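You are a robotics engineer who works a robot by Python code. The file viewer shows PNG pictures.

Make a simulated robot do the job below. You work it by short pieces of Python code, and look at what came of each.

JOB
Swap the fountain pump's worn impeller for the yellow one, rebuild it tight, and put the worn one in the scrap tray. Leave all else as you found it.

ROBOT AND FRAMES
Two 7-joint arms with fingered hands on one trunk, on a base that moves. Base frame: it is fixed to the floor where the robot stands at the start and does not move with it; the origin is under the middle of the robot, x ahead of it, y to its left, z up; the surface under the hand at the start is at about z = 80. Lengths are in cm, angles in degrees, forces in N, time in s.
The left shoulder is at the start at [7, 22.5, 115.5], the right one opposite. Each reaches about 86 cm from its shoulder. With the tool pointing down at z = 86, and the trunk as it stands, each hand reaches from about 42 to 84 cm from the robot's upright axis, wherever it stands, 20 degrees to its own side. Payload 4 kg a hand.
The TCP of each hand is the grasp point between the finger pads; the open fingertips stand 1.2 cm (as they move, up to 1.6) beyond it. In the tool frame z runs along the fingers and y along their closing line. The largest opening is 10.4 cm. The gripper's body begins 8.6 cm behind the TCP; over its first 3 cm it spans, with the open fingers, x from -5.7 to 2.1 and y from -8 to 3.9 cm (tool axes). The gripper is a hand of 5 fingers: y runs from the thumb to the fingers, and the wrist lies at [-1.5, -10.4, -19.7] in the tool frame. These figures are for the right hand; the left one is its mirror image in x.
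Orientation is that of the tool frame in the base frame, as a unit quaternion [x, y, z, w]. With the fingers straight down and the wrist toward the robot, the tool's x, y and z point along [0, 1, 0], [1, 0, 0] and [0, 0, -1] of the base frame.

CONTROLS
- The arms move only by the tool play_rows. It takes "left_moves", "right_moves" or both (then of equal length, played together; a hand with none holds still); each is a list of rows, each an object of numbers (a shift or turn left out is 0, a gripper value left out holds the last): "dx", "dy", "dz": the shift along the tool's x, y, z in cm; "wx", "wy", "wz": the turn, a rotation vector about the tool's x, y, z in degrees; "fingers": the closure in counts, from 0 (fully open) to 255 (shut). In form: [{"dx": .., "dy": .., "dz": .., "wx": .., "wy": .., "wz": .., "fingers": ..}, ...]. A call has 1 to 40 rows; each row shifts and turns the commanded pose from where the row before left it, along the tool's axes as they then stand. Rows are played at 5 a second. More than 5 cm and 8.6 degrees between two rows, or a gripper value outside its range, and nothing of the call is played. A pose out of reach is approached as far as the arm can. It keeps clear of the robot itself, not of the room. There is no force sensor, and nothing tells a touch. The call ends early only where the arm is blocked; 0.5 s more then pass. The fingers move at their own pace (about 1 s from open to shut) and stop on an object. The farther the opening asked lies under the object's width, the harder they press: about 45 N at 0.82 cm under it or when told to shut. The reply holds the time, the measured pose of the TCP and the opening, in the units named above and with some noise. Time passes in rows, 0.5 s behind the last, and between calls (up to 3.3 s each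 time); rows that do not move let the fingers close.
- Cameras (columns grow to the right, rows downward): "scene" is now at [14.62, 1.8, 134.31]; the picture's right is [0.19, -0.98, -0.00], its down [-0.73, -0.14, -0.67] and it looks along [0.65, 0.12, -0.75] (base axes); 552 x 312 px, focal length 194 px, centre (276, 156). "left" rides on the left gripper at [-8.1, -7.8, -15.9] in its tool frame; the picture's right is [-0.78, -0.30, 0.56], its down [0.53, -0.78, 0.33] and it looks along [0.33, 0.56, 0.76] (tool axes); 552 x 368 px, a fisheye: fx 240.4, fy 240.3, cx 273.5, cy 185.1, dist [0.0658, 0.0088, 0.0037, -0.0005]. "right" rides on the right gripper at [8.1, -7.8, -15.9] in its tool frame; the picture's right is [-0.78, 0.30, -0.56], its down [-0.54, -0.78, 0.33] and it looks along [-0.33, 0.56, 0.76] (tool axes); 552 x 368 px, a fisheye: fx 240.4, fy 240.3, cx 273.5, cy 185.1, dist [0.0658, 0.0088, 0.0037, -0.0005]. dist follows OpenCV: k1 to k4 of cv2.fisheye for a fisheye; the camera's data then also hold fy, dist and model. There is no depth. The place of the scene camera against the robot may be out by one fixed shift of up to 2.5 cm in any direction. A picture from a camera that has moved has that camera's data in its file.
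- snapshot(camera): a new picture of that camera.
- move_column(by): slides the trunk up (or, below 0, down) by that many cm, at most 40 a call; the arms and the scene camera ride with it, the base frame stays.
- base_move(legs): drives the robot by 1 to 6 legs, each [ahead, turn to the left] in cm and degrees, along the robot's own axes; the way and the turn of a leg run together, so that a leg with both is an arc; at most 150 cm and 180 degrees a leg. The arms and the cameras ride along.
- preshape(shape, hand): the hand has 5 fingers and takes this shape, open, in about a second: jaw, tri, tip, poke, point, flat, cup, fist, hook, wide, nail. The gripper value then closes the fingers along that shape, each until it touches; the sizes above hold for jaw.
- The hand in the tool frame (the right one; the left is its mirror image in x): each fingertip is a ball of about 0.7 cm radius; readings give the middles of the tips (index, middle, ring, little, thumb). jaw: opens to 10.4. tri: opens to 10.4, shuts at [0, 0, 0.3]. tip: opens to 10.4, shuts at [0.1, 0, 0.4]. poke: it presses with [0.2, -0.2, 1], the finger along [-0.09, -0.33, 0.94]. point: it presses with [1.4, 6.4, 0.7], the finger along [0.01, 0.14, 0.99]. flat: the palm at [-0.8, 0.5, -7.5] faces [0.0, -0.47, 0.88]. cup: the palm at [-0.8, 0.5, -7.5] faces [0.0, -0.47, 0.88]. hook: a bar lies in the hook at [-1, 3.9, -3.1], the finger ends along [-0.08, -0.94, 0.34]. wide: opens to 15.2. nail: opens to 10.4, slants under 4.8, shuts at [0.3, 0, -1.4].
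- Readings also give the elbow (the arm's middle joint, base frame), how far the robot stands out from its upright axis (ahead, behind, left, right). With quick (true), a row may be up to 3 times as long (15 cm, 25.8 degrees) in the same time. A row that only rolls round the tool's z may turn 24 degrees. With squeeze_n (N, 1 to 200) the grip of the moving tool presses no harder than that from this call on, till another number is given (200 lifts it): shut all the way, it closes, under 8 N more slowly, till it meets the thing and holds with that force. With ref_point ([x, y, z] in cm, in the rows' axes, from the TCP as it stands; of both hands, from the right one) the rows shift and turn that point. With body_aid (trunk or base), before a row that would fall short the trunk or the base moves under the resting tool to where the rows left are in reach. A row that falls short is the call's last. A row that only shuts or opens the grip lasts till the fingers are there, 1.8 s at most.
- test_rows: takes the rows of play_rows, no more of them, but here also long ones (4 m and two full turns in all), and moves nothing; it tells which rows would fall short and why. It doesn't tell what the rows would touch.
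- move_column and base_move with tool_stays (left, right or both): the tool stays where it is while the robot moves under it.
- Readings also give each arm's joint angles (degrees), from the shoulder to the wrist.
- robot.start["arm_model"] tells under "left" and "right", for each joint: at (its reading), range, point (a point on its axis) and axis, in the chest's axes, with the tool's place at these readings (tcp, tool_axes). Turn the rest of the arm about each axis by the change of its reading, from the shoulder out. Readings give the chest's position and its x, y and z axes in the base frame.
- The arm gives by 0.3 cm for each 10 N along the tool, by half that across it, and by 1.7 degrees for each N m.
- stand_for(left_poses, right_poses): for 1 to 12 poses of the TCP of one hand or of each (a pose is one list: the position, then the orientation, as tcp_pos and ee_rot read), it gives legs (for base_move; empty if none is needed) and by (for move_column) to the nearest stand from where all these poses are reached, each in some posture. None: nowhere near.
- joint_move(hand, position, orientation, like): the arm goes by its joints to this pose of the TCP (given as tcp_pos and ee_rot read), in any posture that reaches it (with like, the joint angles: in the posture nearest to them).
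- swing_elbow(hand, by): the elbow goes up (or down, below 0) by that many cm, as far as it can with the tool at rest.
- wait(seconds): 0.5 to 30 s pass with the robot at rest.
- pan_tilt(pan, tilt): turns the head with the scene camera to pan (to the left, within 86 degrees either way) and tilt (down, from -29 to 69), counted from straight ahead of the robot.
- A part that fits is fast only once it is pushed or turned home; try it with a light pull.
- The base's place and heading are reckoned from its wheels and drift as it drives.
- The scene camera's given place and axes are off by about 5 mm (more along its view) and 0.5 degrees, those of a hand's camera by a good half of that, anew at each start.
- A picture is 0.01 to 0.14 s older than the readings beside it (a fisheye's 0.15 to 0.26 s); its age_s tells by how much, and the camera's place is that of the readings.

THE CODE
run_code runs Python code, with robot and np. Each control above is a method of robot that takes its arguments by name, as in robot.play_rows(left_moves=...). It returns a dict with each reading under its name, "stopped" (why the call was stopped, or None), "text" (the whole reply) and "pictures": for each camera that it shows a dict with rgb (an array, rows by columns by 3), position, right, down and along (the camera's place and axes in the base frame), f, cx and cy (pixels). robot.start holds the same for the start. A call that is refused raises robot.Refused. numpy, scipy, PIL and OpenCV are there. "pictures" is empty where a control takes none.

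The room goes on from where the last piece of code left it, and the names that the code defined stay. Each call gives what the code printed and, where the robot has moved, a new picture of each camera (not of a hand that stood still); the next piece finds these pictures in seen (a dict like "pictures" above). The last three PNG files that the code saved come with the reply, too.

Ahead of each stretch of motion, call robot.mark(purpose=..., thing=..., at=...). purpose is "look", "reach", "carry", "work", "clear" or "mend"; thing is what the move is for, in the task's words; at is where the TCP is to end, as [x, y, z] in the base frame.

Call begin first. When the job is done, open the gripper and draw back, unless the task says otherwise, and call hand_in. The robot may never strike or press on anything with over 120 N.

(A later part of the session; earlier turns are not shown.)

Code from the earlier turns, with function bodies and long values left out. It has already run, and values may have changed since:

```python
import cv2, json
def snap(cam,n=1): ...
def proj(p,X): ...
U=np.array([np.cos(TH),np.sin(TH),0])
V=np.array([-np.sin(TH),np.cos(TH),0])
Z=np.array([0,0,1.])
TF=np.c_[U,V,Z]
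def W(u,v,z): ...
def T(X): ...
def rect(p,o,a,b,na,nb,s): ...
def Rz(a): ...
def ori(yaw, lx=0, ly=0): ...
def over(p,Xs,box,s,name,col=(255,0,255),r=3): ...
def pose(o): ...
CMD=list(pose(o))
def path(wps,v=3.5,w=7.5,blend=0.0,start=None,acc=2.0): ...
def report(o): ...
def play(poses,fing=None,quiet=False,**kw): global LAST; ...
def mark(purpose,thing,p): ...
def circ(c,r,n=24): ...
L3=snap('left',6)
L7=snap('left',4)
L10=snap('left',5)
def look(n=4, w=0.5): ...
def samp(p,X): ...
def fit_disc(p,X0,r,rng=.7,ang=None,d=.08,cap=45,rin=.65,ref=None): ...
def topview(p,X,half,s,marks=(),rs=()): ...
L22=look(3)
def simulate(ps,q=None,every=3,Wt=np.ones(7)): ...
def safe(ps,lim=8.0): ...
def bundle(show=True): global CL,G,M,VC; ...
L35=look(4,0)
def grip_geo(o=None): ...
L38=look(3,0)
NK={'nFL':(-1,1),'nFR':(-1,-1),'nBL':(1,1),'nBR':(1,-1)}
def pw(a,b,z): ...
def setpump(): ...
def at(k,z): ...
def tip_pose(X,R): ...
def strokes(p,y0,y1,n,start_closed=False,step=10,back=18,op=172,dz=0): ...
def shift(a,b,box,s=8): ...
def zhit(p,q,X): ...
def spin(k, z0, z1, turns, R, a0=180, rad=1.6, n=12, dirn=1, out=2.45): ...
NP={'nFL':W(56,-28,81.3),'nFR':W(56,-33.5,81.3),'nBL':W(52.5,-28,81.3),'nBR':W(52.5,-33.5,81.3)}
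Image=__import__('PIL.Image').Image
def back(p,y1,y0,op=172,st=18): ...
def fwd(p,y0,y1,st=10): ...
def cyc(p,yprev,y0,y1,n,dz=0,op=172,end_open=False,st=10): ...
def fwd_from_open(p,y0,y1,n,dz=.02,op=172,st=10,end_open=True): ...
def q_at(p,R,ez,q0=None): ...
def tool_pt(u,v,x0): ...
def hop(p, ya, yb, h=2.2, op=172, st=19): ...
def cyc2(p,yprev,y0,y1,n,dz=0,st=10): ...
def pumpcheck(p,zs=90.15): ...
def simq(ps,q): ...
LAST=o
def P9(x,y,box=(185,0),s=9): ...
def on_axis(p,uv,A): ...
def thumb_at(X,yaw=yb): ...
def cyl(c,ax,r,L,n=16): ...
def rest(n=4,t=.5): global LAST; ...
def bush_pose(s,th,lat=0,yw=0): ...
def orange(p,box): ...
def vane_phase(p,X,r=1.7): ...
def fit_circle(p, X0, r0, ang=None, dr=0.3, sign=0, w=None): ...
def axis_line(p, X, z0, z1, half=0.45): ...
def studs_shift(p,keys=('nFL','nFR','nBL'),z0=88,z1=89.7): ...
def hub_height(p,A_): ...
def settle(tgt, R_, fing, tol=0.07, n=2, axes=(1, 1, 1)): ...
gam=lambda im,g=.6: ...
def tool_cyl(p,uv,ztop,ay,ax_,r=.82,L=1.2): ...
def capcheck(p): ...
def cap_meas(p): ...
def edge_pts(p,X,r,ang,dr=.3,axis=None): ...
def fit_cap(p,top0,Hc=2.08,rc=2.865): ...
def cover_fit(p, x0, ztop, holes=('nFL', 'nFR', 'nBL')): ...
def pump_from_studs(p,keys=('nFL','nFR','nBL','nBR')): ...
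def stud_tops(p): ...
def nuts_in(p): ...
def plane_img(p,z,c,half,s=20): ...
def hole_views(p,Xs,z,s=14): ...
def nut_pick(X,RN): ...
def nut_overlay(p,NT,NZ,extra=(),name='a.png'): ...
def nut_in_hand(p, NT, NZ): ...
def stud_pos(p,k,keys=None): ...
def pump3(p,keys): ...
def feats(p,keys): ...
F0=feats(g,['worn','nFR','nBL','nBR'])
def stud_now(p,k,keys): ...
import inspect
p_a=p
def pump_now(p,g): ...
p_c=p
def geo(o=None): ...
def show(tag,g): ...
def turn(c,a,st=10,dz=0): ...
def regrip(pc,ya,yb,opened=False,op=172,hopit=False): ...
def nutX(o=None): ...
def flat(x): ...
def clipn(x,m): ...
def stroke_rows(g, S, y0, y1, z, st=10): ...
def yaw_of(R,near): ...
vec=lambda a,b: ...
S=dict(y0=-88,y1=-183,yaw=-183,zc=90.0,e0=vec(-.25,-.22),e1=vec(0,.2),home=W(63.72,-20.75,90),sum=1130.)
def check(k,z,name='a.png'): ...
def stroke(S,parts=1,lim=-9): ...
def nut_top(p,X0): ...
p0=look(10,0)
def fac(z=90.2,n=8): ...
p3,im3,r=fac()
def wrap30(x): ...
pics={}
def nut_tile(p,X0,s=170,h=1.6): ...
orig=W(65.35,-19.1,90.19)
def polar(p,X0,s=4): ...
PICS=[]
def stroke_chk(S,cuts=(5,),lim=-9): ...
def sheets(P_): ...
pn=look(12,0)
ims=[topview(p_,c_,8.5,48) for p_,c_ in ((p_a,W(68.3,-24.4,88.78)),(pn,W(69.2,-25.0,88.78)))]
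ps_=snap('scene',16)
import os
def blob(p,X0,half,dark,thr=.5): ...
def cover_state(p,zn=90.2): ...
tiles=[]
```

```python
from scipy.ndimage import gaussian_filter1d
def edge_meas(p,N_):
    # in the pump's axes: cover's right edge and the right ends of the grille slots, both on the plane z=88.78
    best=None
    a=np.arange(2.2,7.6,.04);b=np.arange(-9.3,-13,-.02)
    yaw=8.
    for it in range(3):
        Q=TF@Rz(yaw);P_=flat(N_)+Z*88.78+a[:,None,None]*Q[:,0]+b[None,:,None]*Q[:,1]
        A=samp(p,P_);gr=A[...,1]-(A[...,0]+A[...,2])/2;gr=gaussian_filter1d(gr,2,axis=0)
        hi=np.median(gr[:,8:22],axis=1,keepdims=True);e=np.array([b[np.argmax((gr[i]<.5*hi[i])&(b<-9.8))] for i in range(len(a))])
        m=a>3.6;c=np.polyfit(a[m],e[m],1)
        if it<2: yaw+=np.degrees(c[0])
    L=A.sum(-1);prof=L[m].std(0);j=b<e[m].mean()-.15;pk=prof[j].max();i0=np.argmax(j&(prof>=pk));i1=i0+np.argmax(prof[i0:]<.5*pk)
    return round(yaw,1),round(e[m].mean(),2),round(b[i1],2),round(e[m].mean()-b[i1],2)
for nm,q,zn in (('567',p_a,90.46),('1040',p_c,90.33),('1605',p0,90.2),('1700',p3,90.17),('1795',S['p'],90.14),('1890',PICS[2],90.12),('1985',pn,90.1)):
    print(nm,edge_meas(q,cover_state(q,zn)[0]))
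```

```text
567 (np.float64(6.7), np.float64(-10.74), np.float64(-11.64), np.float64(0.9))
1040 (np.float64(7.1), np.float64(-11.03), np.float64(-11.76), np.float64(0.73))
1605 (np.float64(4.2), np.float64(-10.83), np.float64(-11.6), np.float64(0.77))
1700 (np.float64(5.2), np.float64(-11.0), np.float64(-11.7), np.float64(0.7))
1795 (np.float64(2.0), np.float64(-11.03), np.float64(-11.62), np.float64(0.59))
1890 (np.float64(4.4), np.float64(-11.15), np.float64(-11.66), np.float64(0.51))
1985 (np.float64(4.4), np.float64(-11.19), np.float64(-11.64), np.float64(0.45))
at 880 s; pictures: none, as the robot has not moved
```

```python
SB=dict(S);SB.update(y0=-183,y1=-88,e0=S['e1'].copy(),e1=S['e0'].copy())
mark('mend','front-left nut: back off till the cover lies level',CMD[0])
def unturn(last=False):
    g=nutX();SB['N']=SB['N']*.6+g['N']*.4;g['d']*=.7;g['N']=SB['N']
    ps=stroke_rows(g,SB,-183,-88,SB['zc']);play(safe(ps,7.5),255,quiet=True,squeeze_n=8);g=nutX();SB['sum']-=95;show('  %4.0f'%SB['sum'],g)
    SB['N']=SB['N']*.6+g['N']*.4;SB['zc']+=.015
    ps,f=regrip(flat(SB['N']-SB['e0'])+Z*SB['zc'],-88,-183)
    if last: ps,f=ps[:-1],f[:-1]
    play(safe(ps,7.5),f,quiet=True);g=nutX();show(' grip',g);SB['yaw']=-183
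    snap('left',2);p=look(8,0);p['N']=flat(SB['N'])+Z*90.15;PICS.append(p);print('   edge',edge_meas(p,cover_state(p,90.15)[0]))
    return g['w']>1.4
for i in range(4):
    if not unturn(): break
sheets(PICS[-4:])
```

```text
1890 cc [0.19 0.03] r 1.72 wu 1 w 1.64 rz 0.1 X [ 63.85 -20.81  90.17] e [-0.25 -0.19  0.27] thumb [ 0.04 -1.68]
 grip cc [-0.12 -0.11] r 1.80 wu 2 w 1.63 rz 0.1 X [ 63.75 -20.89  90.15] e [-0.2  -0.1   0.23] thumb [ 0.04 -1.91]
   edge (np.float64(5.0), np.float64(-11.07), np.float64(-11.58), np.float64(0.51))
  1795 cc [-0.08 -0.1 ] r 1.75 wu 1 w 1.68 rz 0.2 X [ 63.83 -20.72  90.27] e [-0.2  -0.14  0.35] thumb [ 0.   -1.84]
 grip cc [-0.13 -0.07] r 1.77 wu 1 w 1.68 rz 0.1 X [ 63.67 -20.99  90.14] e [-0.25 -0.25  0.21] thumb [ 0.   -1.84]
   edge (np.float64(5.0), np.float64(-10.93), np.float64(-11.56), np.float64(0.63))
  1700 cc [-0.31 -0.03] r 1.84 wu -0 w 1.78 rz 0.2 X [ 63.49 -20.73  90.26] e [-0.3  -0.09  0.33] thumb [ 0.   -1.84]
 grip cc [-0.06 -0.17] r 1.79 wu -1 w 1.61 rz 0.4 X [ 63.64 -20.95  90.19] e [-0.21 -0.11  0.24] thumb [ 0.   -1.95]
   edge (np.float64(4.1), np.float64(-10.78), np.float64(-11.5), np.float64(0.72))
  1605 cc [-0.16 -0.13] r 1.71 wu -0 w 1.57 rz 0.2 X [ 63.82 -20.75  90.35] e [ 0.04 -0.16  0.4 ] thumb [-0.01 -1.83]
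 grip cc [-0.21 -0.07] r 1.81 wu 2 w 1.76 rz 0.1 X [ 63.71 -20.84  90.08] e [-0.13 -0.16  0.12] thumb [ 0.05 -1.86]
   edge (np.float64(4.5), np.float64(-10.71), np.float64(-11.52), np.float64(0.81))
at 908 s; pictures: scene, a.png, b.png
```

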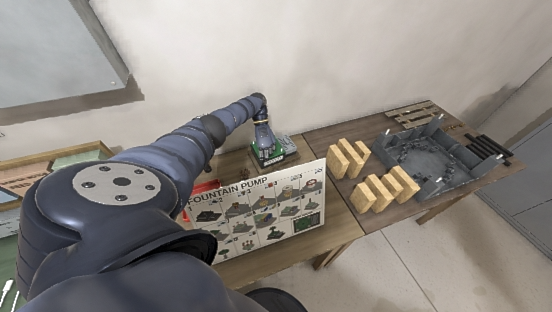

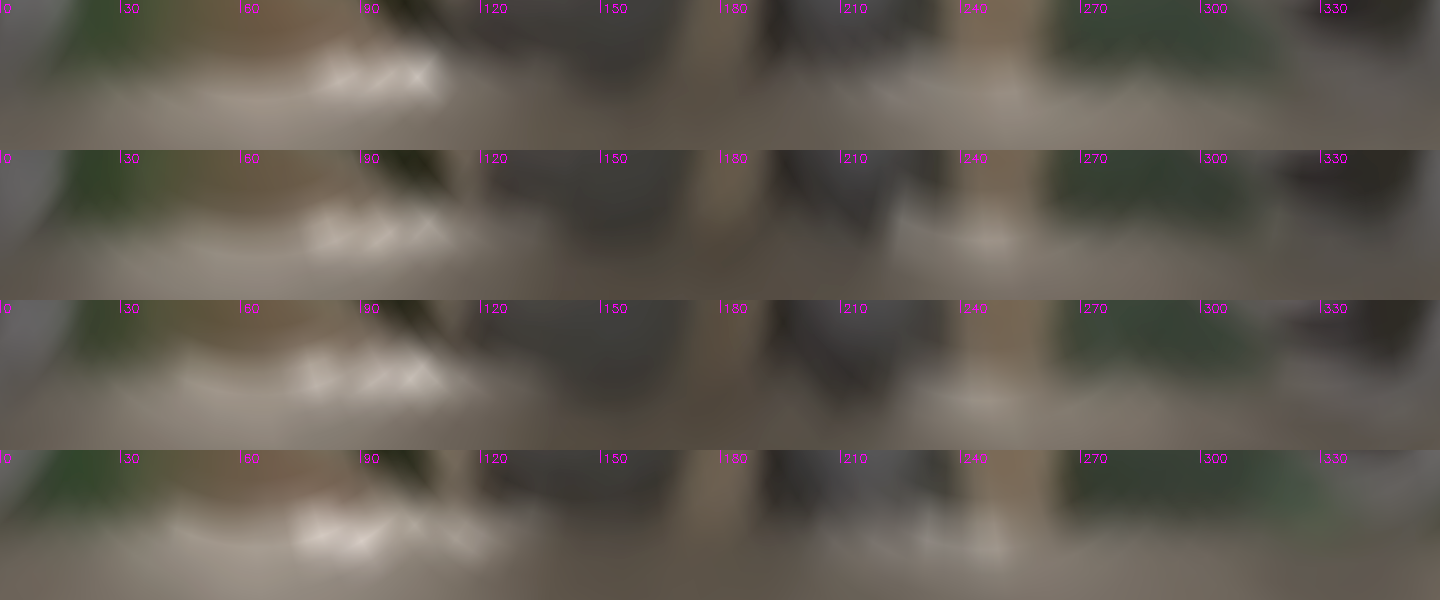

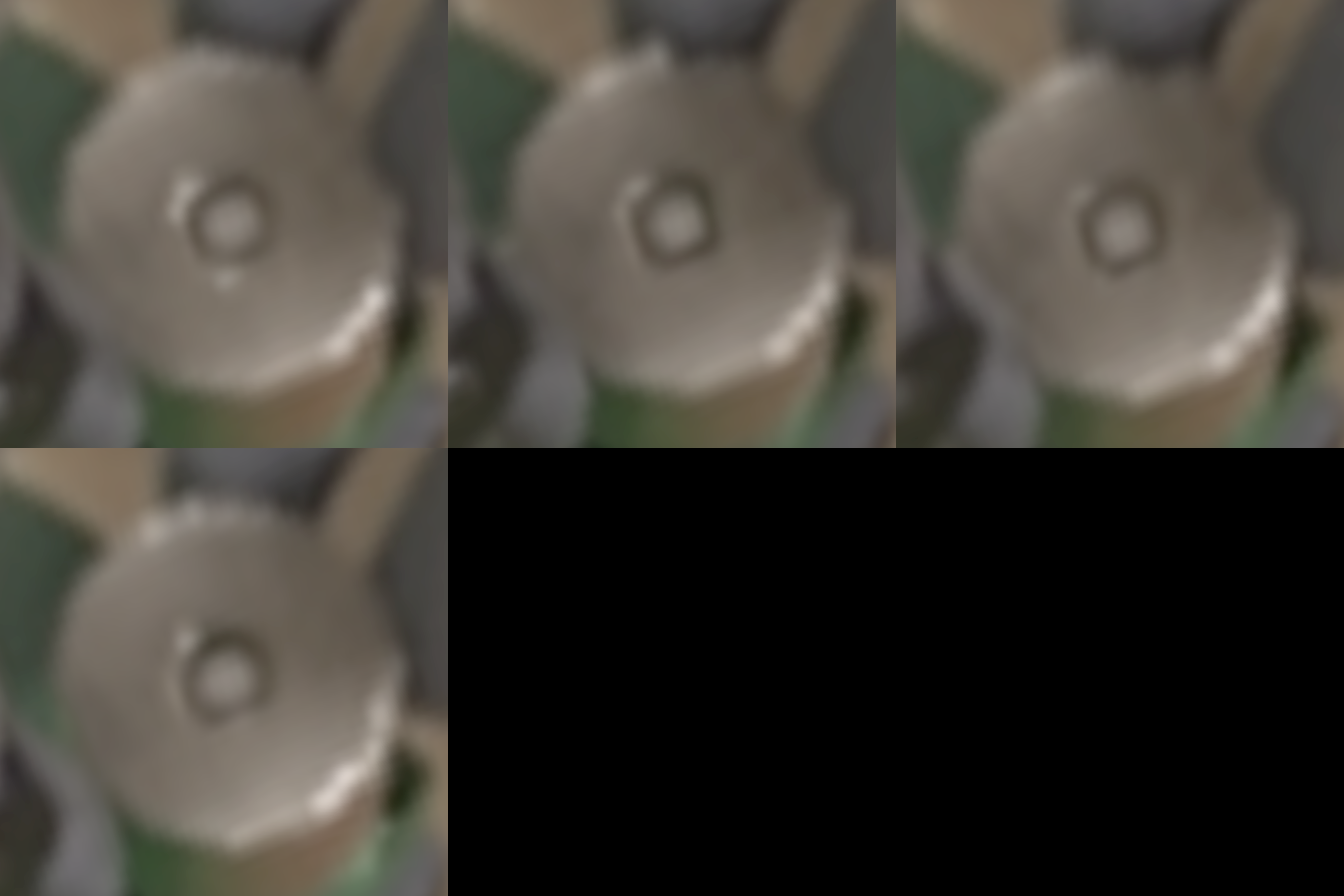

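```python
g=nutX();SB['N']=SB['N']*.6+g['N']*.4;g['d']*=.7;g['N']=SB['N']
ps=stroke_rows(g,SB,-183,-88,SB['zc']);play(safe(ps,7.5),255,quiet=True,squeeze_n=8);g=nutX();SB['sum']-=95;show('  %4.0f'%SB['sum'],g);report(LAST)
snap('left',2);p=look(8,0);p['N']=flat(SB['N'])+Z*90.2;PICS.append(p);pFL=p
Image.fromarray(gam(np.hstack([nut_tile(L35,orig),nut_tile(L38,orig),nut_tile(p,p['N'])]),.75)).save('a.png')
print(feats(p,['worn','nFR','nBL','nBR']),F0,T(fit_disc(p,p['N'],1.25)[0]))
k2='nBR';X=NP[k2];RN=ori(-55)
wps=[(CMD[0]+Z*3.2,ori(-88)),(W(60,-33,93.2),ori(-68)),(flat(X)+Z*88.5,RN),(flat(X)+Z*82.6,RN)]
ps=path(wps,v=3,blend=.9);simulate(ps,every=3)
```

```text
1510 cc [-0.27 -0.03] r 1.75 wu -0 w 1.61 rz 0.0 X [ 63.8  -20.82  90.03] e [-0.05 -0.22  0.07] thumb [-0.09 -1.77]
t 910.5 stop None tcp [ 64.06 -20.84  90.03] err [-0.05 -0.22  0.07] rot [0.02 0.23 0.01] w 1.61 elbow [ 51.6  14.6 122.3] q [8.0, 67.8, -29.4, 81.4, 93.5, -35.3, -38.1] chest z 135.34
{'worn': array([ 61.42, -12.03]), 'nFR': array([ 56.31, -33.91]), 'nBL': array([ 56.35, -38.93]), 'nBR': array([ 59.48, -43.55])} {'worn': array([ 61.57, -11.93]), 'nFR': array([ 56.05, -33.86]), 'nBL': array([ 55.99, -38.92]), 'nBR': array([ 59.07, -43.65])} [ 63.73 -20.78  90.2 ]
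[ 64.1 -20.6  91.4] e 0.0 clr 17.9 elbow [ 52.  15. 123.] [  7.  70. -29.  83.  94. -35. -37.]
[ 62.  -27.   93.2] e 0.0 clr 16.2 elbow [ 52.  12. 121.] [ 17.  64. -33.  88.  67. -39.  -4.]
[ 59.8 -34.9  92.3] e 0.0 clr 10.9 elbow [ 50.   5. 116.] [ 26.  50. -35.  84.  43. -49.  19.]
[ 59.1 -42.3  88.8] e 0.0 clr 6.7 elbow [ 47.  -3. 113.] [ 34.  34. -37.  68.  29. -50.  28.]
[ 58.9 -43.7  82.6] e 0.0 clr 4.2 elbow [ 44.  -7. 112.] [ 36.  27. -39.  52.  26. -40.  27.]
at 911 s; pictures: scene, left, a.png
```

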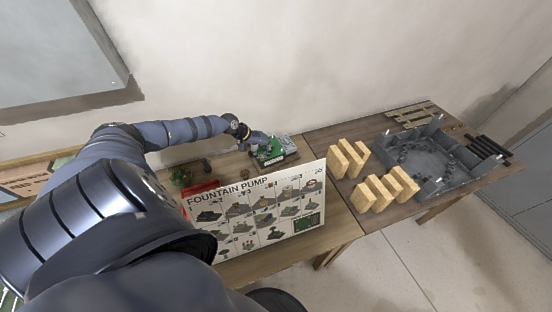

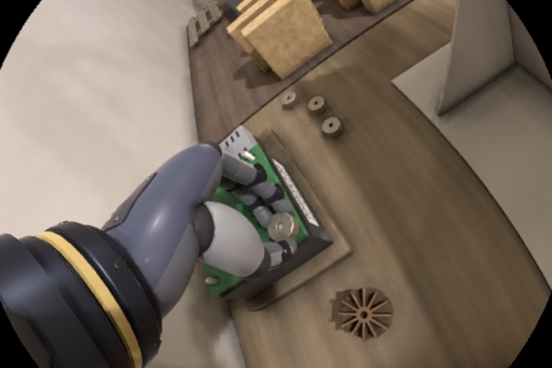

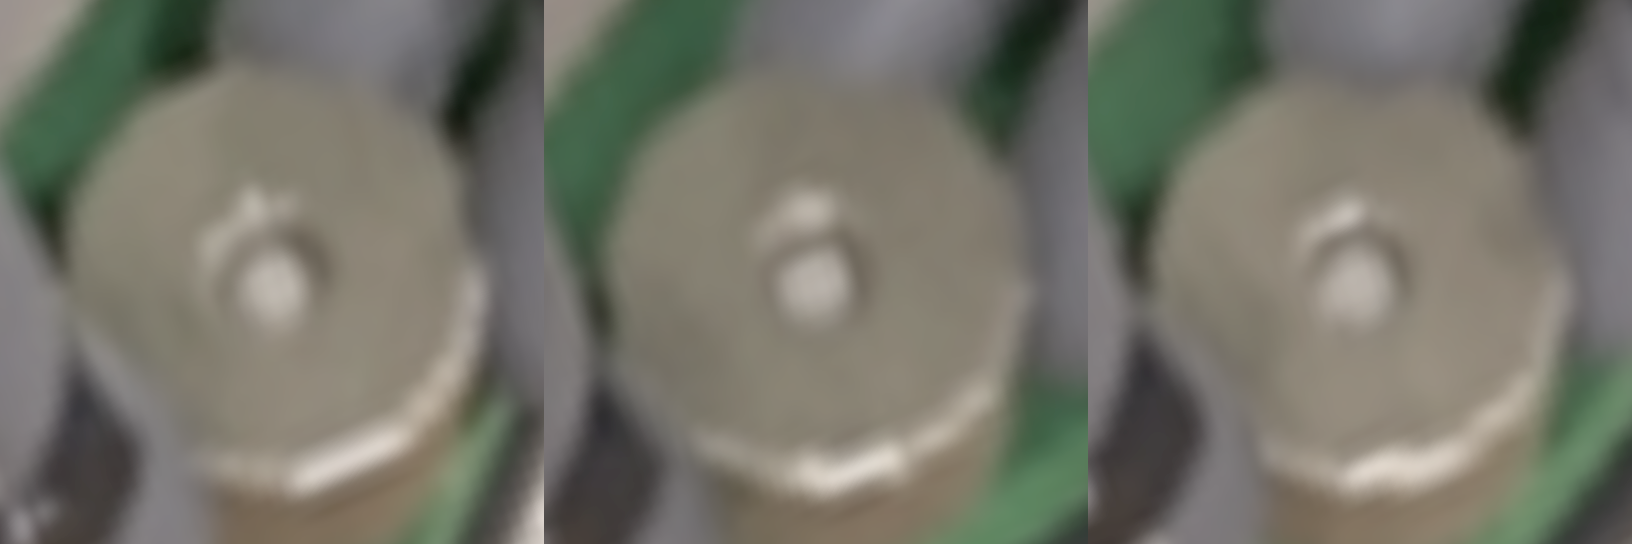

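```python
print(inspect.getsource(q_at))
PP=np.array([69.15,-25.0,8.3]);setpump();print({kk:T(M[kk]) for kk in NK})
mid=W(60.3,-33,93.2)
for ez in (121,123,125):
    q=q_at(mid,ori(-68),ez)
    ps2=path([(flat(X)+Z*88.5,RN),(flat(X)+Z*81.3,RN)],v=3,blend=.9,start=(mid,ori(-68)));print(ez,q.round(0))
    q2,mc=simulate(ps2,q,every=20)
    ps3=path([(flat(X)+Z*88,RN),(W(64,-40,95),ori(-30)),(at('nBR',95),ori(25)),(at('nBR',90.3),ori(38)),(at('nBR',90.3),ori(-92))],v=3,blend=.9,start=ps2[-1]);simulate(ps3,q2,every=8)
```

```text
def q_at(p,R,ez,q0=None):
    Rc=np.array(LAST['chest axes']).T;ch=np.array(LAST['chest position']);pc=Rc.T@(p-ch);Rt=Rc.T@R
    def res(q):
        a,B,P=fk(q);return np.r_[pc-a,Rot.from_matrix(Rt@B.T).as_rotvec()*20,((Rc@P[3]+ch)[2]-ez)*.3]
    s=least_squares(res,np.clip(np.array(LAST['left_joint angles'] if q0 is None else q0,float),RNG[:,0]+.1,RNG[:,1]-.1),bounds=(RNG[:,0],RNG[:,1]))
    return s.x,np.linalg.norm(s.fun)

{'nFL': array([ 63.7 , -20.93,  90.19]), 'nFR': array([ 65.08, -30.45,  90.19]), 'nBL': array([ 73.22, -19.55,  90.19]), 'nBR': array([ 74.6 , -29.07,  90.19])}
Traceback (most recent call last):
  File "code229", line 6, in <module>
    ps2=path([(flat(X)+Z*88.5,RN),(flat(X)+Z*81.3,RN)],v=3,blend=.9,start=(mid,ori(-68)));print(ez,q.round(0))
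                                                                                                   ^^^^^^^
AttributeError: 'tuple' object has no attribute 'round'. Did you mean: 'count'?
at 911 s; pictures: none, as the robot has not moved
```

```python
for ez in (122,124,126):
    q,e_=q_at(mid,ori(-68),ez)
    ps2=path([(flat(X)+Z*88.5,RN),(flat(X)+Z*81.3,RN)],v=3,blend=.9,start=(mid,ori(-68)));print(ez,q.round(0),e_)
    q2,mc=simulate(ps2,q,every=20)
    ps3=path([(flat(X)+Z*88,RN),(W(64,-40,95),ori(-30)),(at('nBR',95),ori(25)),(at('nBR',90.3),ori(38)),(at('nBR',90.3),ori(-92))],v=3,blend=.9,start=ps2[-1]);print(simulate(ps3,q2,every=8)[1])
for ez in (125,127):
    q,e_=q_at(CMD[0]+Z*3.2,ori(-88),ez);print(ez,q.round(0),e_)
    simulate(path(wps[1:],v=3,blend=.9,start=wps[0]),q,every=4)
```

```text
122 [ 37.  61. -57.  87.  51. -40.  26.] 3.948973231799221e-12
[ 60.1 -34.2  92.7] e 0.0 clr 15.9 elbow [ 53.   5. 121.] [ 38.  58. -57.  85.  49. -41.  28.]
[ 58.9 -43.7  81.3] e 0.0 clr 6.8 elbow [ 46.  -7. 114.] [ 42.  30. -58.  48.  33. -34.  37.]
[ 58.9 -43.7  82.8] e 0.0 clr 7.6 elbow [ 47.  -7. 115.] [ 42.  32. -58.  52.  33. -37.  38.]
[ 68.2 -35.6  95. ] e 0.0 clr 12.8 elbow [ 51.  -3. 118.] [ 44.  43. -47.  70.  21. -75.  77.]
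[ 74.6 -29.1  90.3] e 0.0 clr 11.7 elbow [ 49.  -6. 118.] [ 46.  37. -44.  47.  17. -79.  95.]
[ 74.6 -29.1  90.3] e 0.01 clr 14.8 elbow [ 52.   4. 120.] [ 37.  54. -48.  62.  42. -42.  42.]
[ 74.6 -29.1  90.3] e 0.0 clr 15.1 elbow [ 52.  -3. 120.] [ 48.  45. -40.  26.  99. -56. -73.]
7.5967684057205815
124 [ 45.  63. -68.  87.  52. -36.  30.] 3.034360623965978e-14
[ 60.1 -34.2  92.7] e 0.0 clr 16.4 elbow [ 54.   5. 123.] [ 45.  60. -68.  85.  50. -37.  33.]
[ 58.9 -43.7  81.3] e 0.0 clr 8.0 elbow [ 47.  -8. 116.] [ 46.  32. -68.  48.  37. -32.  43.]
[ 58.9 -43.7  82.8] e 0.0 clr 8.9 elbow [ 48.  -7. 116.] [ 46.  34. -68.  52.  36. -34.  44.]
[ 68.2 -35.6  95. ] e 0.0 clr 15.1 elbow [ 52.  -3. 120.] [ 49.  45. -58.  70.  27. -73.  82.]
[ 74.6 -29.1  90.3] e 0.0 clr 13.4 elbow [ 50.  -6. 119.] [ 50.  39. -55.  47.  25. -77.  98.]
[ 74.6 -29.1  90.3] e 0.02 clr 16.6 elbow [ 53.   4. 122.] [ 43.  56. -60.  62.  45. -39.  46.]
[ 74.6 -29.1  90.3] e 0.0 clr 15.7 elbow [ 52.  -3. 121.] [ 50.  46. -48.  26. 106. -54. -73.]
8.89883617933226
126 [ 54.  64. -81.  87.  52. -33.  35.] 3.2755519638715106e-14
[ 60.1 -34.2  92.7] e 0.0 clr 16.5 elbow [ 55.   4. 125.] [ 54.  61. -81.  85.  50. -34.  38.]
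[ 58.9 -43.7  81.3] e 0.0 clr 9.1 elbow [ 48.  -9. 117.] [ 50.  33. -79.  48.  40. -29.  49.]
[ 58.9 -43.7  82.8] e 0.0 clr 9.9 elbow [ 49.  -8. 118.] [ 51.  35. -79.  52.  40. -32.  50.]
[ 68.2 -35.6  95. ] e 0.0 clr 17.3 elbow [ 53.  -3. 123.] [ 56.  48. -71.  70.  33. -70.  87.]
[ 74.6 -29.1  90.3] e 0.0 clr 15.2 elbow [ 51.  -6. 121.] [ 55.  41. -67.  47.  33. -75. 102.]
[ 74.6 -29.1  90.3] e 0.02 clr 18.3 elbow [ 54.   3. 123.] [ 50.  58. -73.  62.  48. -36.  51.]
[ 74.6 -29.1  90.3] e 0.0 clr 16.2 elbow [ 52.  -3. 121.] [ 52.  47. -56.  26. 113. -53. -74.]
9.932446813850092
125 [  8.  73. -30.  85.  95. -35. -35.] 1.140221691971137e-10
[ 63.7 -21.9  93.2] e 0.0 clr 18.9 elbow [ 52.  15. 124.] [ 11.  72. -32.  86.  90. -35. -28.]
[ 60.3 -32.5  93. ] e 0.0 clr 12.8 elbow [ 51.   8. 118.] [ 24.  55. -36.  87.  49. -46.  15.]
[ 59.1 -42.4  88.7] e 0.0 clr 7.0 elbow [ 47.  -3. 113.] [ 35.  35. -39.  68.  30. -50.  28.]
[ 58.9 -43.7  82.6] e 0.0 clr 4.4 elbow [ 44.  -7. 112.] [ 36.  27. -40.  52.  27. -40.  28.]
127 [ 18.  76. -44.  85. 101. -30. -36.] 9.599232551944011e-12
[ 63.7 -21.9  93.2] e 0.0 clr 20.3 elbow [ 53.  14. 126.] [ 20.  75. -46.  86.  95. -30. -28.]
[ 60.3 -32.5  93. ] e 0.0 clr 15.3 elbow [ 52.   7. 120.] [ 31.  59. -47.  87.  51. -42.  20.]
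[ 59.1 -42.4  88.7] e 0.0 clr 9.3 elbow [ 48.  -3. 115.] [ 39.  38. -48.  68.  33. -47.  34.]
[ 58.9 -43.7  82.6] e 0.0 clr 6.2 elbow [ 46.  -7. 113.] [ 39.  30. -50.  52.  30. -38.  33.]
at 911 s; pictures: none, as the robot has not moved
```

```python
k='nBR';X=NP[k];RN=ori(-55)
mark('reach','back-right nut',flat(X)+Z*81.4)
c0=CMD[0].copy();ps=[(c0,CMD[1].copy())]+path([(c0+Z*3.4,ori(-88)),(mid,ori(-68))],v=3,blend=.7)
play(safe(ps,7.5),172)
o=robot.swing_elbow(hand='left',by=float(125-LAST['left_elbow'][2]));LAST=o;report(o)
ps=path([(flat(X)+Z*88.5,RN),(flat(X)+Z*82.9,RN)],v=3,blend=.9)
play(safe(ps,7.5),172)
p=rest(5);t,R=p['tcp'];Xn,sc=fit_disc(p,flat(X)+Z*81.45,1.25,rng=.6);print('nut',T(Xn),sc,'NP',T(X),'tcp',T(t),'d',T(Xn-t))
Image.fromarray(gam(over(p,circ(Xn,1.25,24),(225,165,335,275),8,None,r=2),.75)).save('a.png')
```

```text
t 913.6 stop None tcp [ 60.21 -33.33  93.36] err [-0.09 -0.33  0.16] rot [0.11 0.12 0.14] w 3.32 elbow [ 50.6   6.8 117.4] q [24.7, 53.2, -34.5, 86.7, 47.5, -48.6, 16.0] chest z 135.34
t 915.0 stop None tcp [ 60.2  -33.35  93.35] err [-0.1  -0.35  0.15] rot [ 0.24 -0.1   0.25] w 3.32 elbow [ 54.4   5.5 124.5] q [48.6, 62.8, -72.4, 87.1, 52.3, -36.0, 32.2] chest z 135.12
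t 916.8 stop None tcp [ 58.78 -43.89  82.86] err [-0.16 -0.22 -0.04] rot [-0.27  0.18  0.17] w 3.32 elbow [ 47.9  -7.5 116.7] q [47.9, 34.0, -71.1, 52.7, 37.4, -33.8, 45.7] chest z 135.16
nut [ 59.1  -43.65  81.45] 5.87864570274449 NP [ 58.94 -43.67  81.45] tcp [ 58.83 -43.86  82.86] d [ 0.28  0.22 -1.41]
at 917 s; pictures: scene, left, a.png
```

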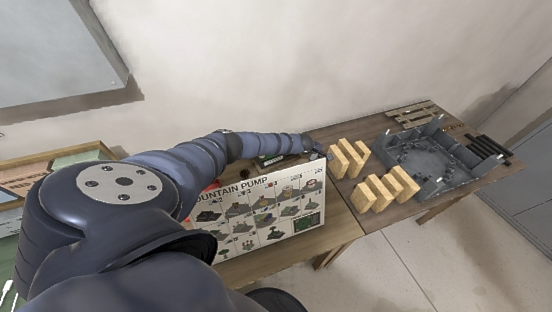

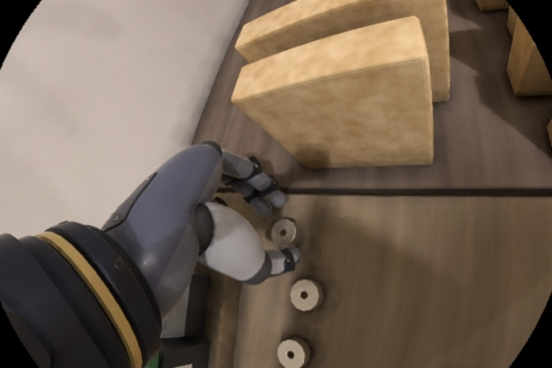

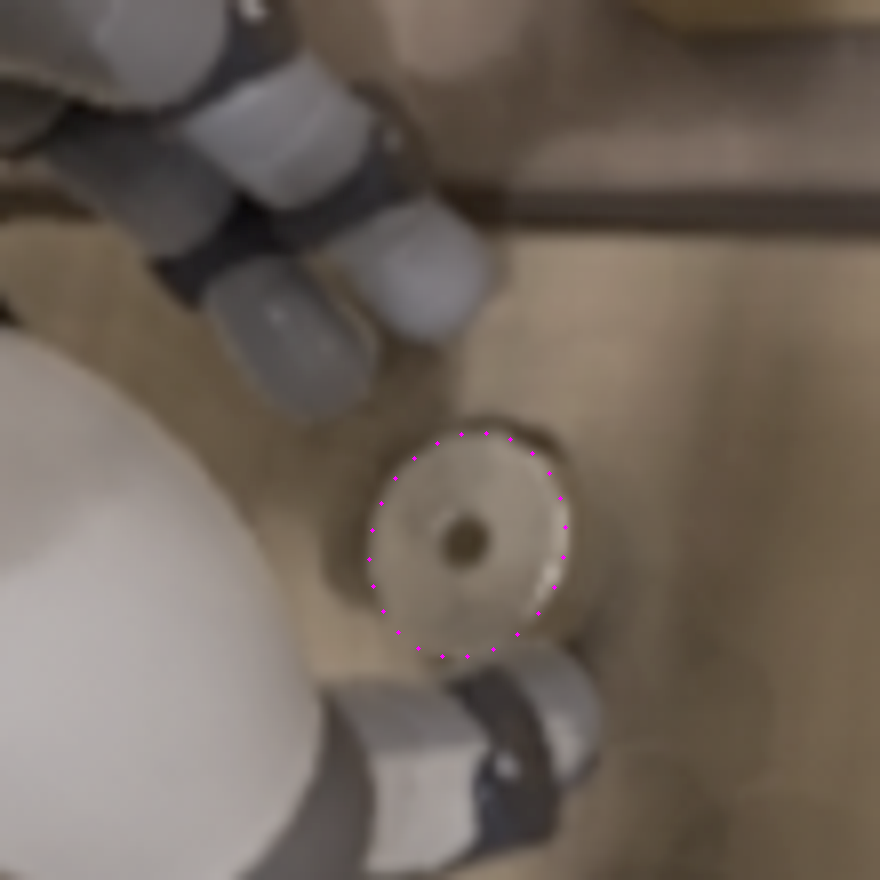

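```python
print(T(pose(LAST)[0]))
p,NT,NZ=nut_pick(W(59.1,-43.63,81.45),RN);nut_overlay(p,NT,NZ)
```

```text
[ 58.83 -43.86  82.86]
t 919.5 stop None tcp [ 58.97 -43.55  81.38] err [-0.19 -0.07  0.1 ] rot [-0.27  0.18  0.17] w 1.76 elbow [ 47.2  -7.9 116. ] q [47.1, 32.4, -71.1, 49.0, 37.8, -31.3, 44.5] chest z 135.16
  tips [[-0.85, 1.29, 0.4], [0.96, 1.67, 0.4], [-0.1, -1.62, 0.33]] centre [0.36 0.05] R 1.73 windup -3.0
nut [ 59.09 -43.61  81.47] 5.160095062119468 bore [ 59.07 -43.62  81.47] 7.680973284754642 in tool [ 0.06  0.11 -0.09]
at 920 s; pictures: scene, left, a.png
```

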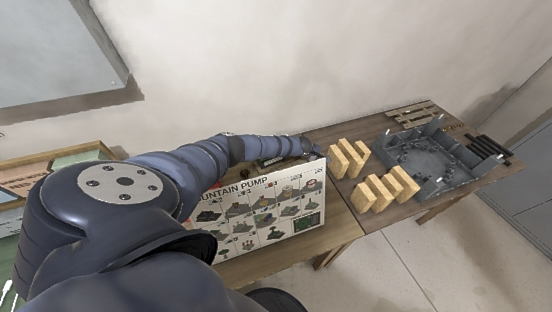

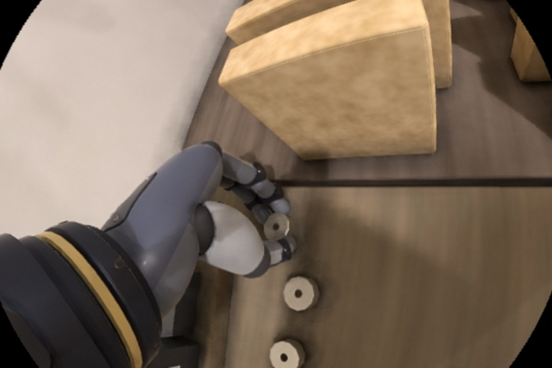

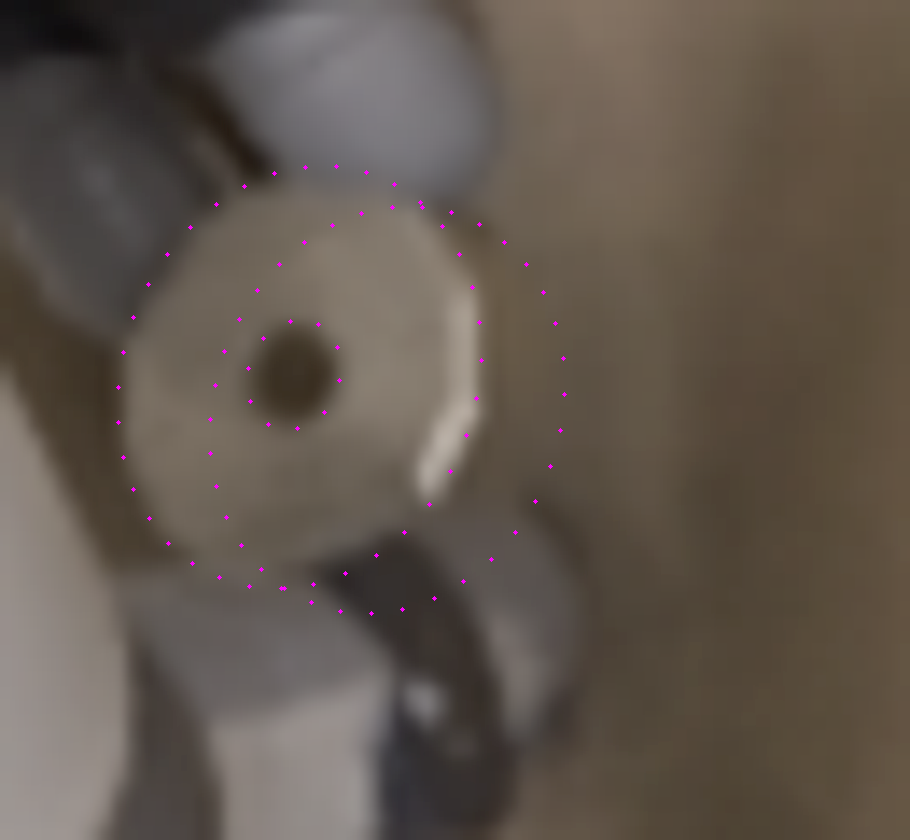

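```python
sc_=snap('scene',12)
im=np.array(Image.fromarray(sc_['rgb']).resize((1656,936),Image.LANCZOS))
for u_,col in ((81,(255,0,255)),(85,(0,255,255)),(90,(255,255,0))):
    for z_ in (0,80.05):
        for q in proj(sc_,np.array([W(u_,v_,z_) for v_ in np.arange(-260,60,5.)])):
            if np.all(np.isfinite(q)) and abs(q).max()<2000: cv2.circle(im,(int(q[0]*3+1),int(q[1]*3+1)),1,col,-1)
Image.fromarray(im).save('a.png')
def wall_view(p,u_,v0=-10,v1=-60,z0=105,z1=78,s=10): return rect(p,W(u_,v0,z0),-V,-Z,int((v0-v1)*s),int((z0-z1)*s),s)
ims=[wall_view(q,81) for q in (p,pFL,L7,L22,L10,L3)]
ims=[np.clip((x.astype(float)-np.median(x))*3+128,0,255).astype(np.uint8) for x in ims]
Image.fromarray(np.vstack([np.hstack(ims[:3]),np.hstack(ims[3:])])).save('b.png')
```

```text
at 920 s; pictures: a.png, b.png
```

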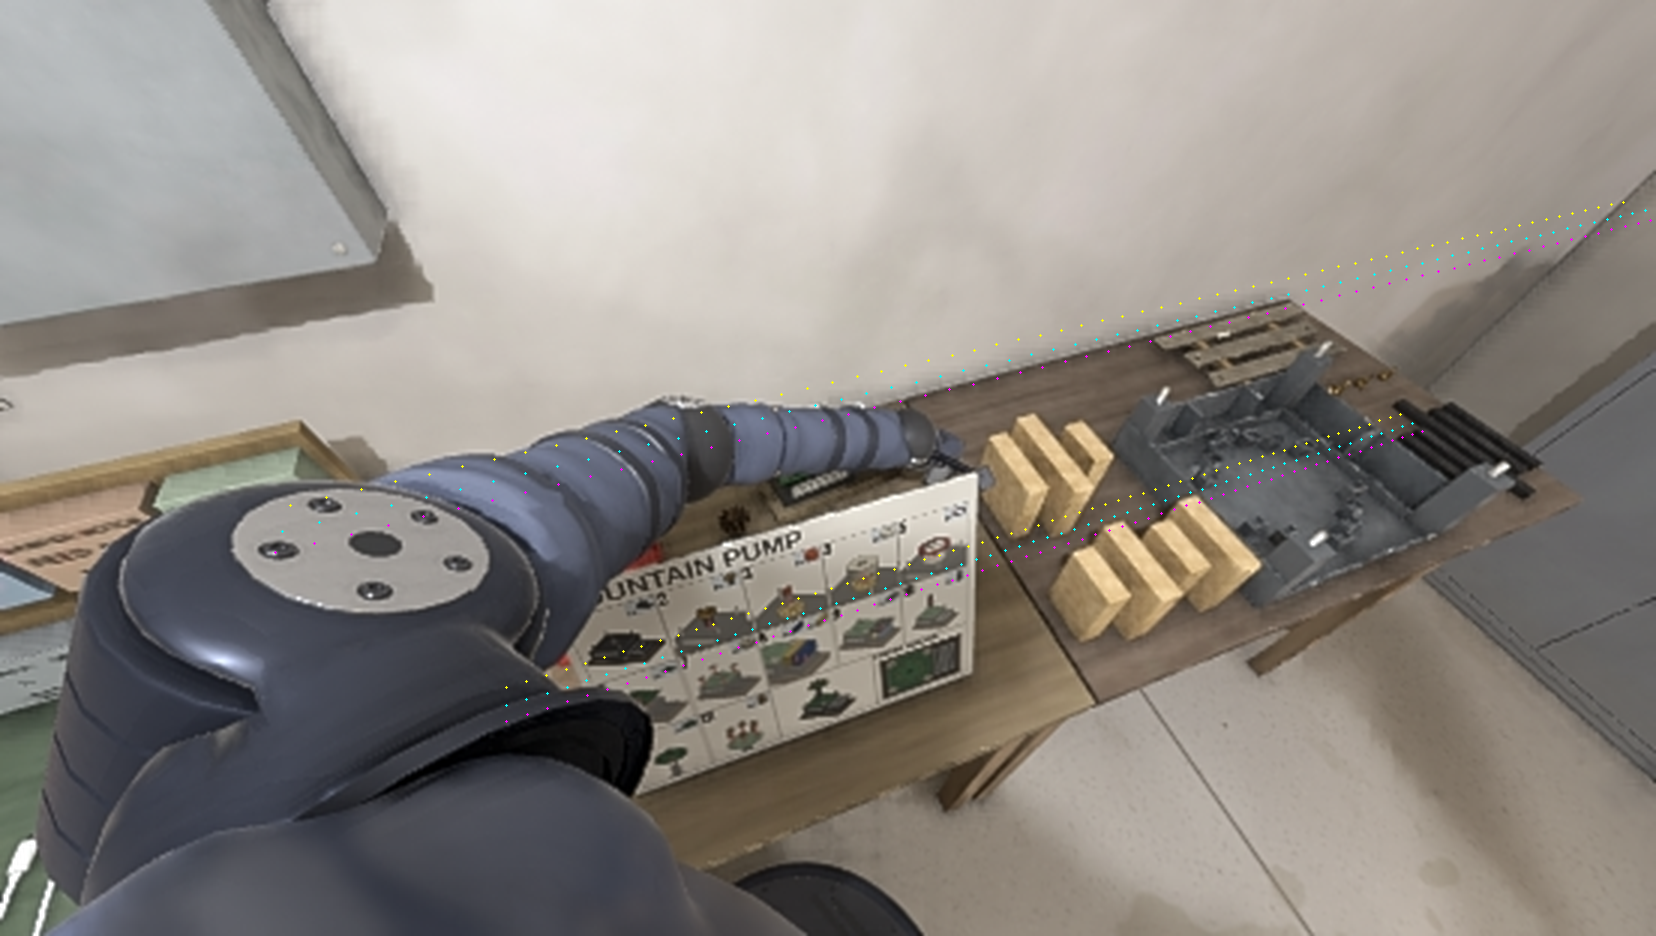

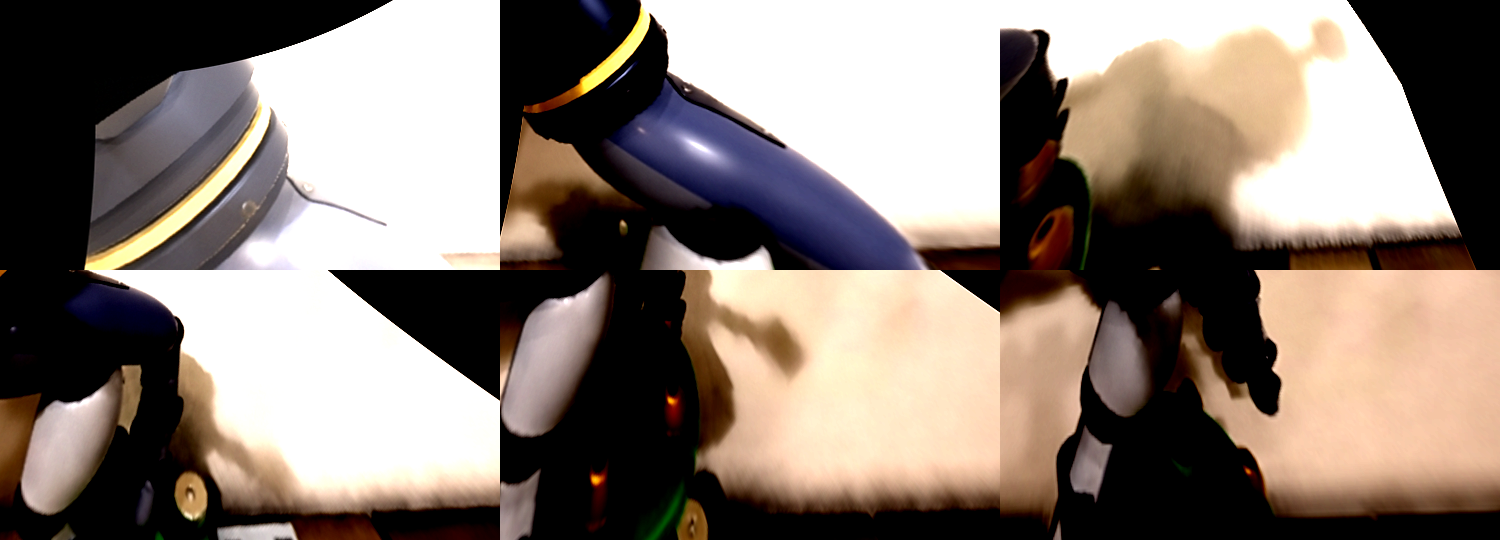

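```python
RN=ori(38);tg=at(k,93.2)-RN@NT+vec(.1,.15);c0=CMD[0].copy();R0=CMD[1].copy()
mark('carry','back-right nut onto its stud',at(k,90.5))
ps=path([(c0+Z*1.2,R0)],v=.8)
ps=path([(c0+Z*7.5,R0),(W(64,-40,94.5),ori(-30)),(flat(tg)+Z*95.2+vec(-.5,-1),ori(25)),(tg,RN)],v=2.6,blend=.9,acc=3)
play(safe(ps,7.5),255,squeeze_n=8);grip_geo()
p=rest(6);pH=p;Xb,Xl=nut_in_hand(p,NT,NZ);print('top',T(Xb),'low',T(Xl),'tcp',T(p['tcp'][0]))
for kk in ('nBR','nFR','nBL'):
    print(kk,T(M[kk]),axis_line(p,M[kk],89.0,89.9,.6))
Image.fromarray(gam(over(p,[at(kk,z) for kk in NK for z in (88.78,90.1)]+circ(Xb,1.25,24),(215,160,375,300),8,None,r=2),.75)).save('a.png')
```

```text
t 924.0 stop None tcp [ 74.55 -29.05  93.31] err [-0.1  -0.02  0.2 ] rot [-0.06 -0.1  -0.04] w 1.73 elbow [ 50.4  -8.4 120.6] q [55.7, 36.3, -55.9, 41.6, 26.9, -86.3, 106.1] chest z 135.18
  tips [[-0.85, 1.29, 0.4], [0.9, 1.6, 0.48], [-0.1, -1.62, 0.33]] centre [0.28 0.03] R 1.69 windup -2.0
top [ 74.6  -28.95  93.41] low [ 74.61 -28.93  92.41] tcp [ 74.53 -29.06  93.32]
nBR [ 74.6  -29.07  90.19] (np.float64(0.2239893617021277), array([-0.99,  0.14]), np.float64(0.6266666666666671))
nFR [ 65.08 -30.45  90.19] (np.float64(0.03722365038560415), array([-0.78, -0.63]), np.float64(0.6483333333333339))
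nBL [ 73.22 -19.55  90.19] (np.float64(0.1363088512241055), array([-1.  ,  0.01]), np.float64(0.8850000000000008))
at 924 s; pictures: scene, left, a.png
```

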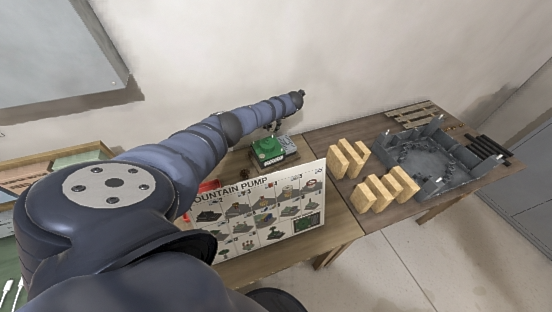

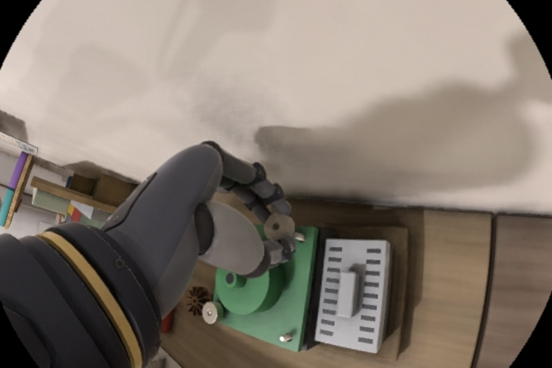

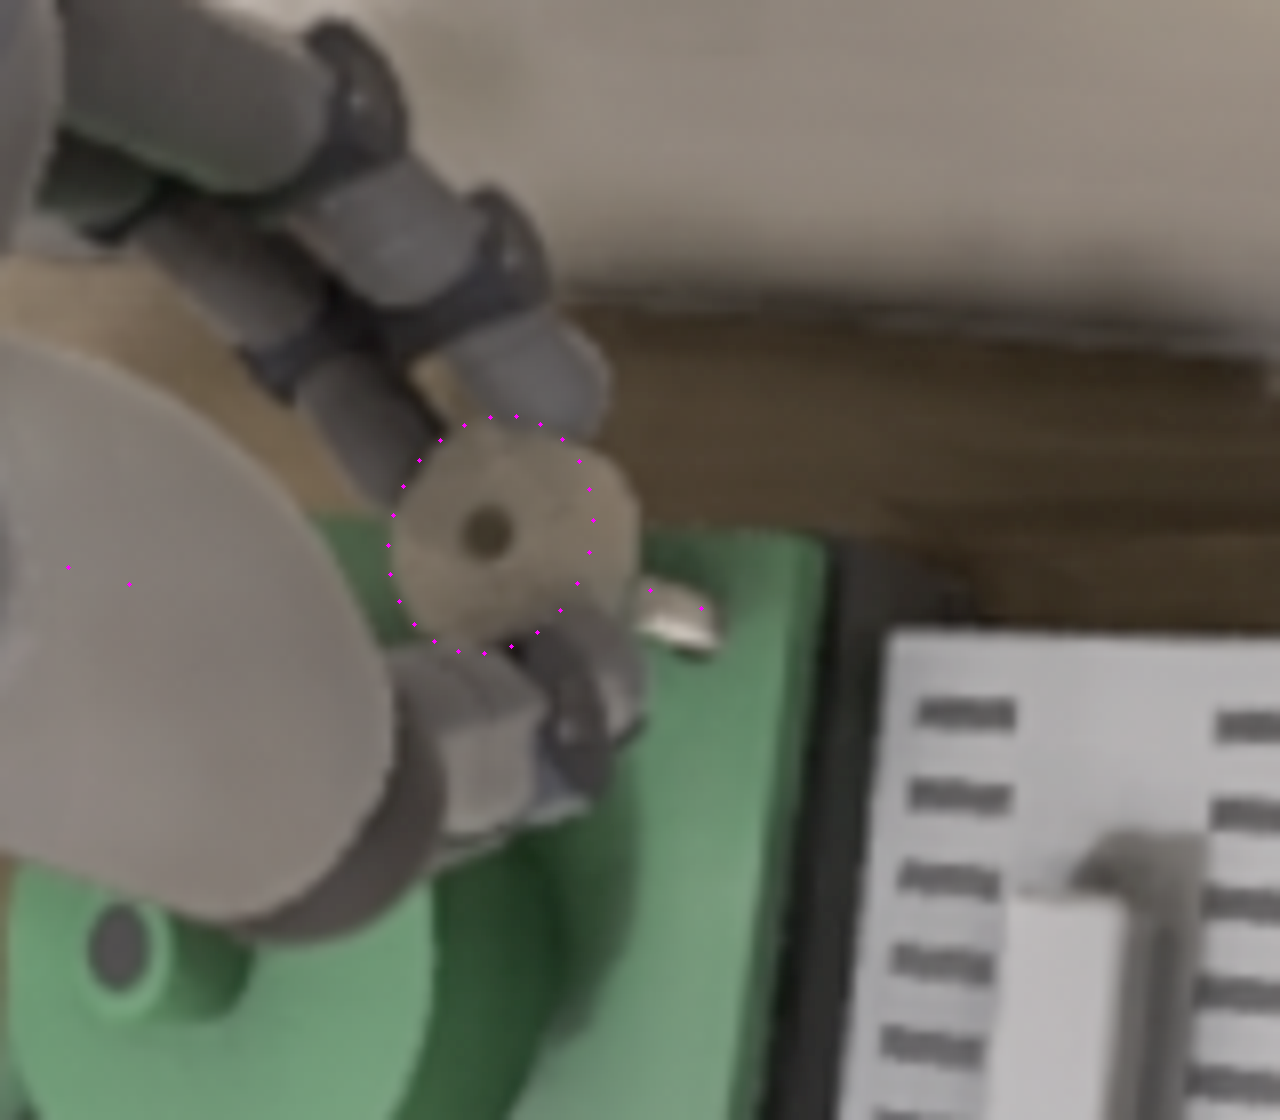

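```python
Xfl,sc=fit_disc(p,at('nFL',90.21),1.25,rng=.6);print('FL',T(Xfl),sc)
sp=blob(p,pw(0,0,92.8),1.0,True,.7);sp=blob(p,sp,.8,True,.6);print('spigot',T(sp))
tl=[topview(p,at(kk,z),1.6,120,[at(kk,z)],[.3]) for z in (90.1,88.78) for kk in ('nBR','nFR')]
Image.fromarray(gam(np.hstack(tl),.75)).save('a.png')
Image.fromarray(gam(topview(p,pw(0,0,88.78),9,50,[at(kk,88.78) for kk in NK],[.3]),.75)).save('b.png')
print(T(p['position']))
```

```text
FL [ 63.74 -20.81  90.21] 9.267610800093669
spigot [ 69.03 -24.89  92.8 ]
[ 73.03 -40.35 109.67]
at 924 s; pictures: a.png, b.png
```

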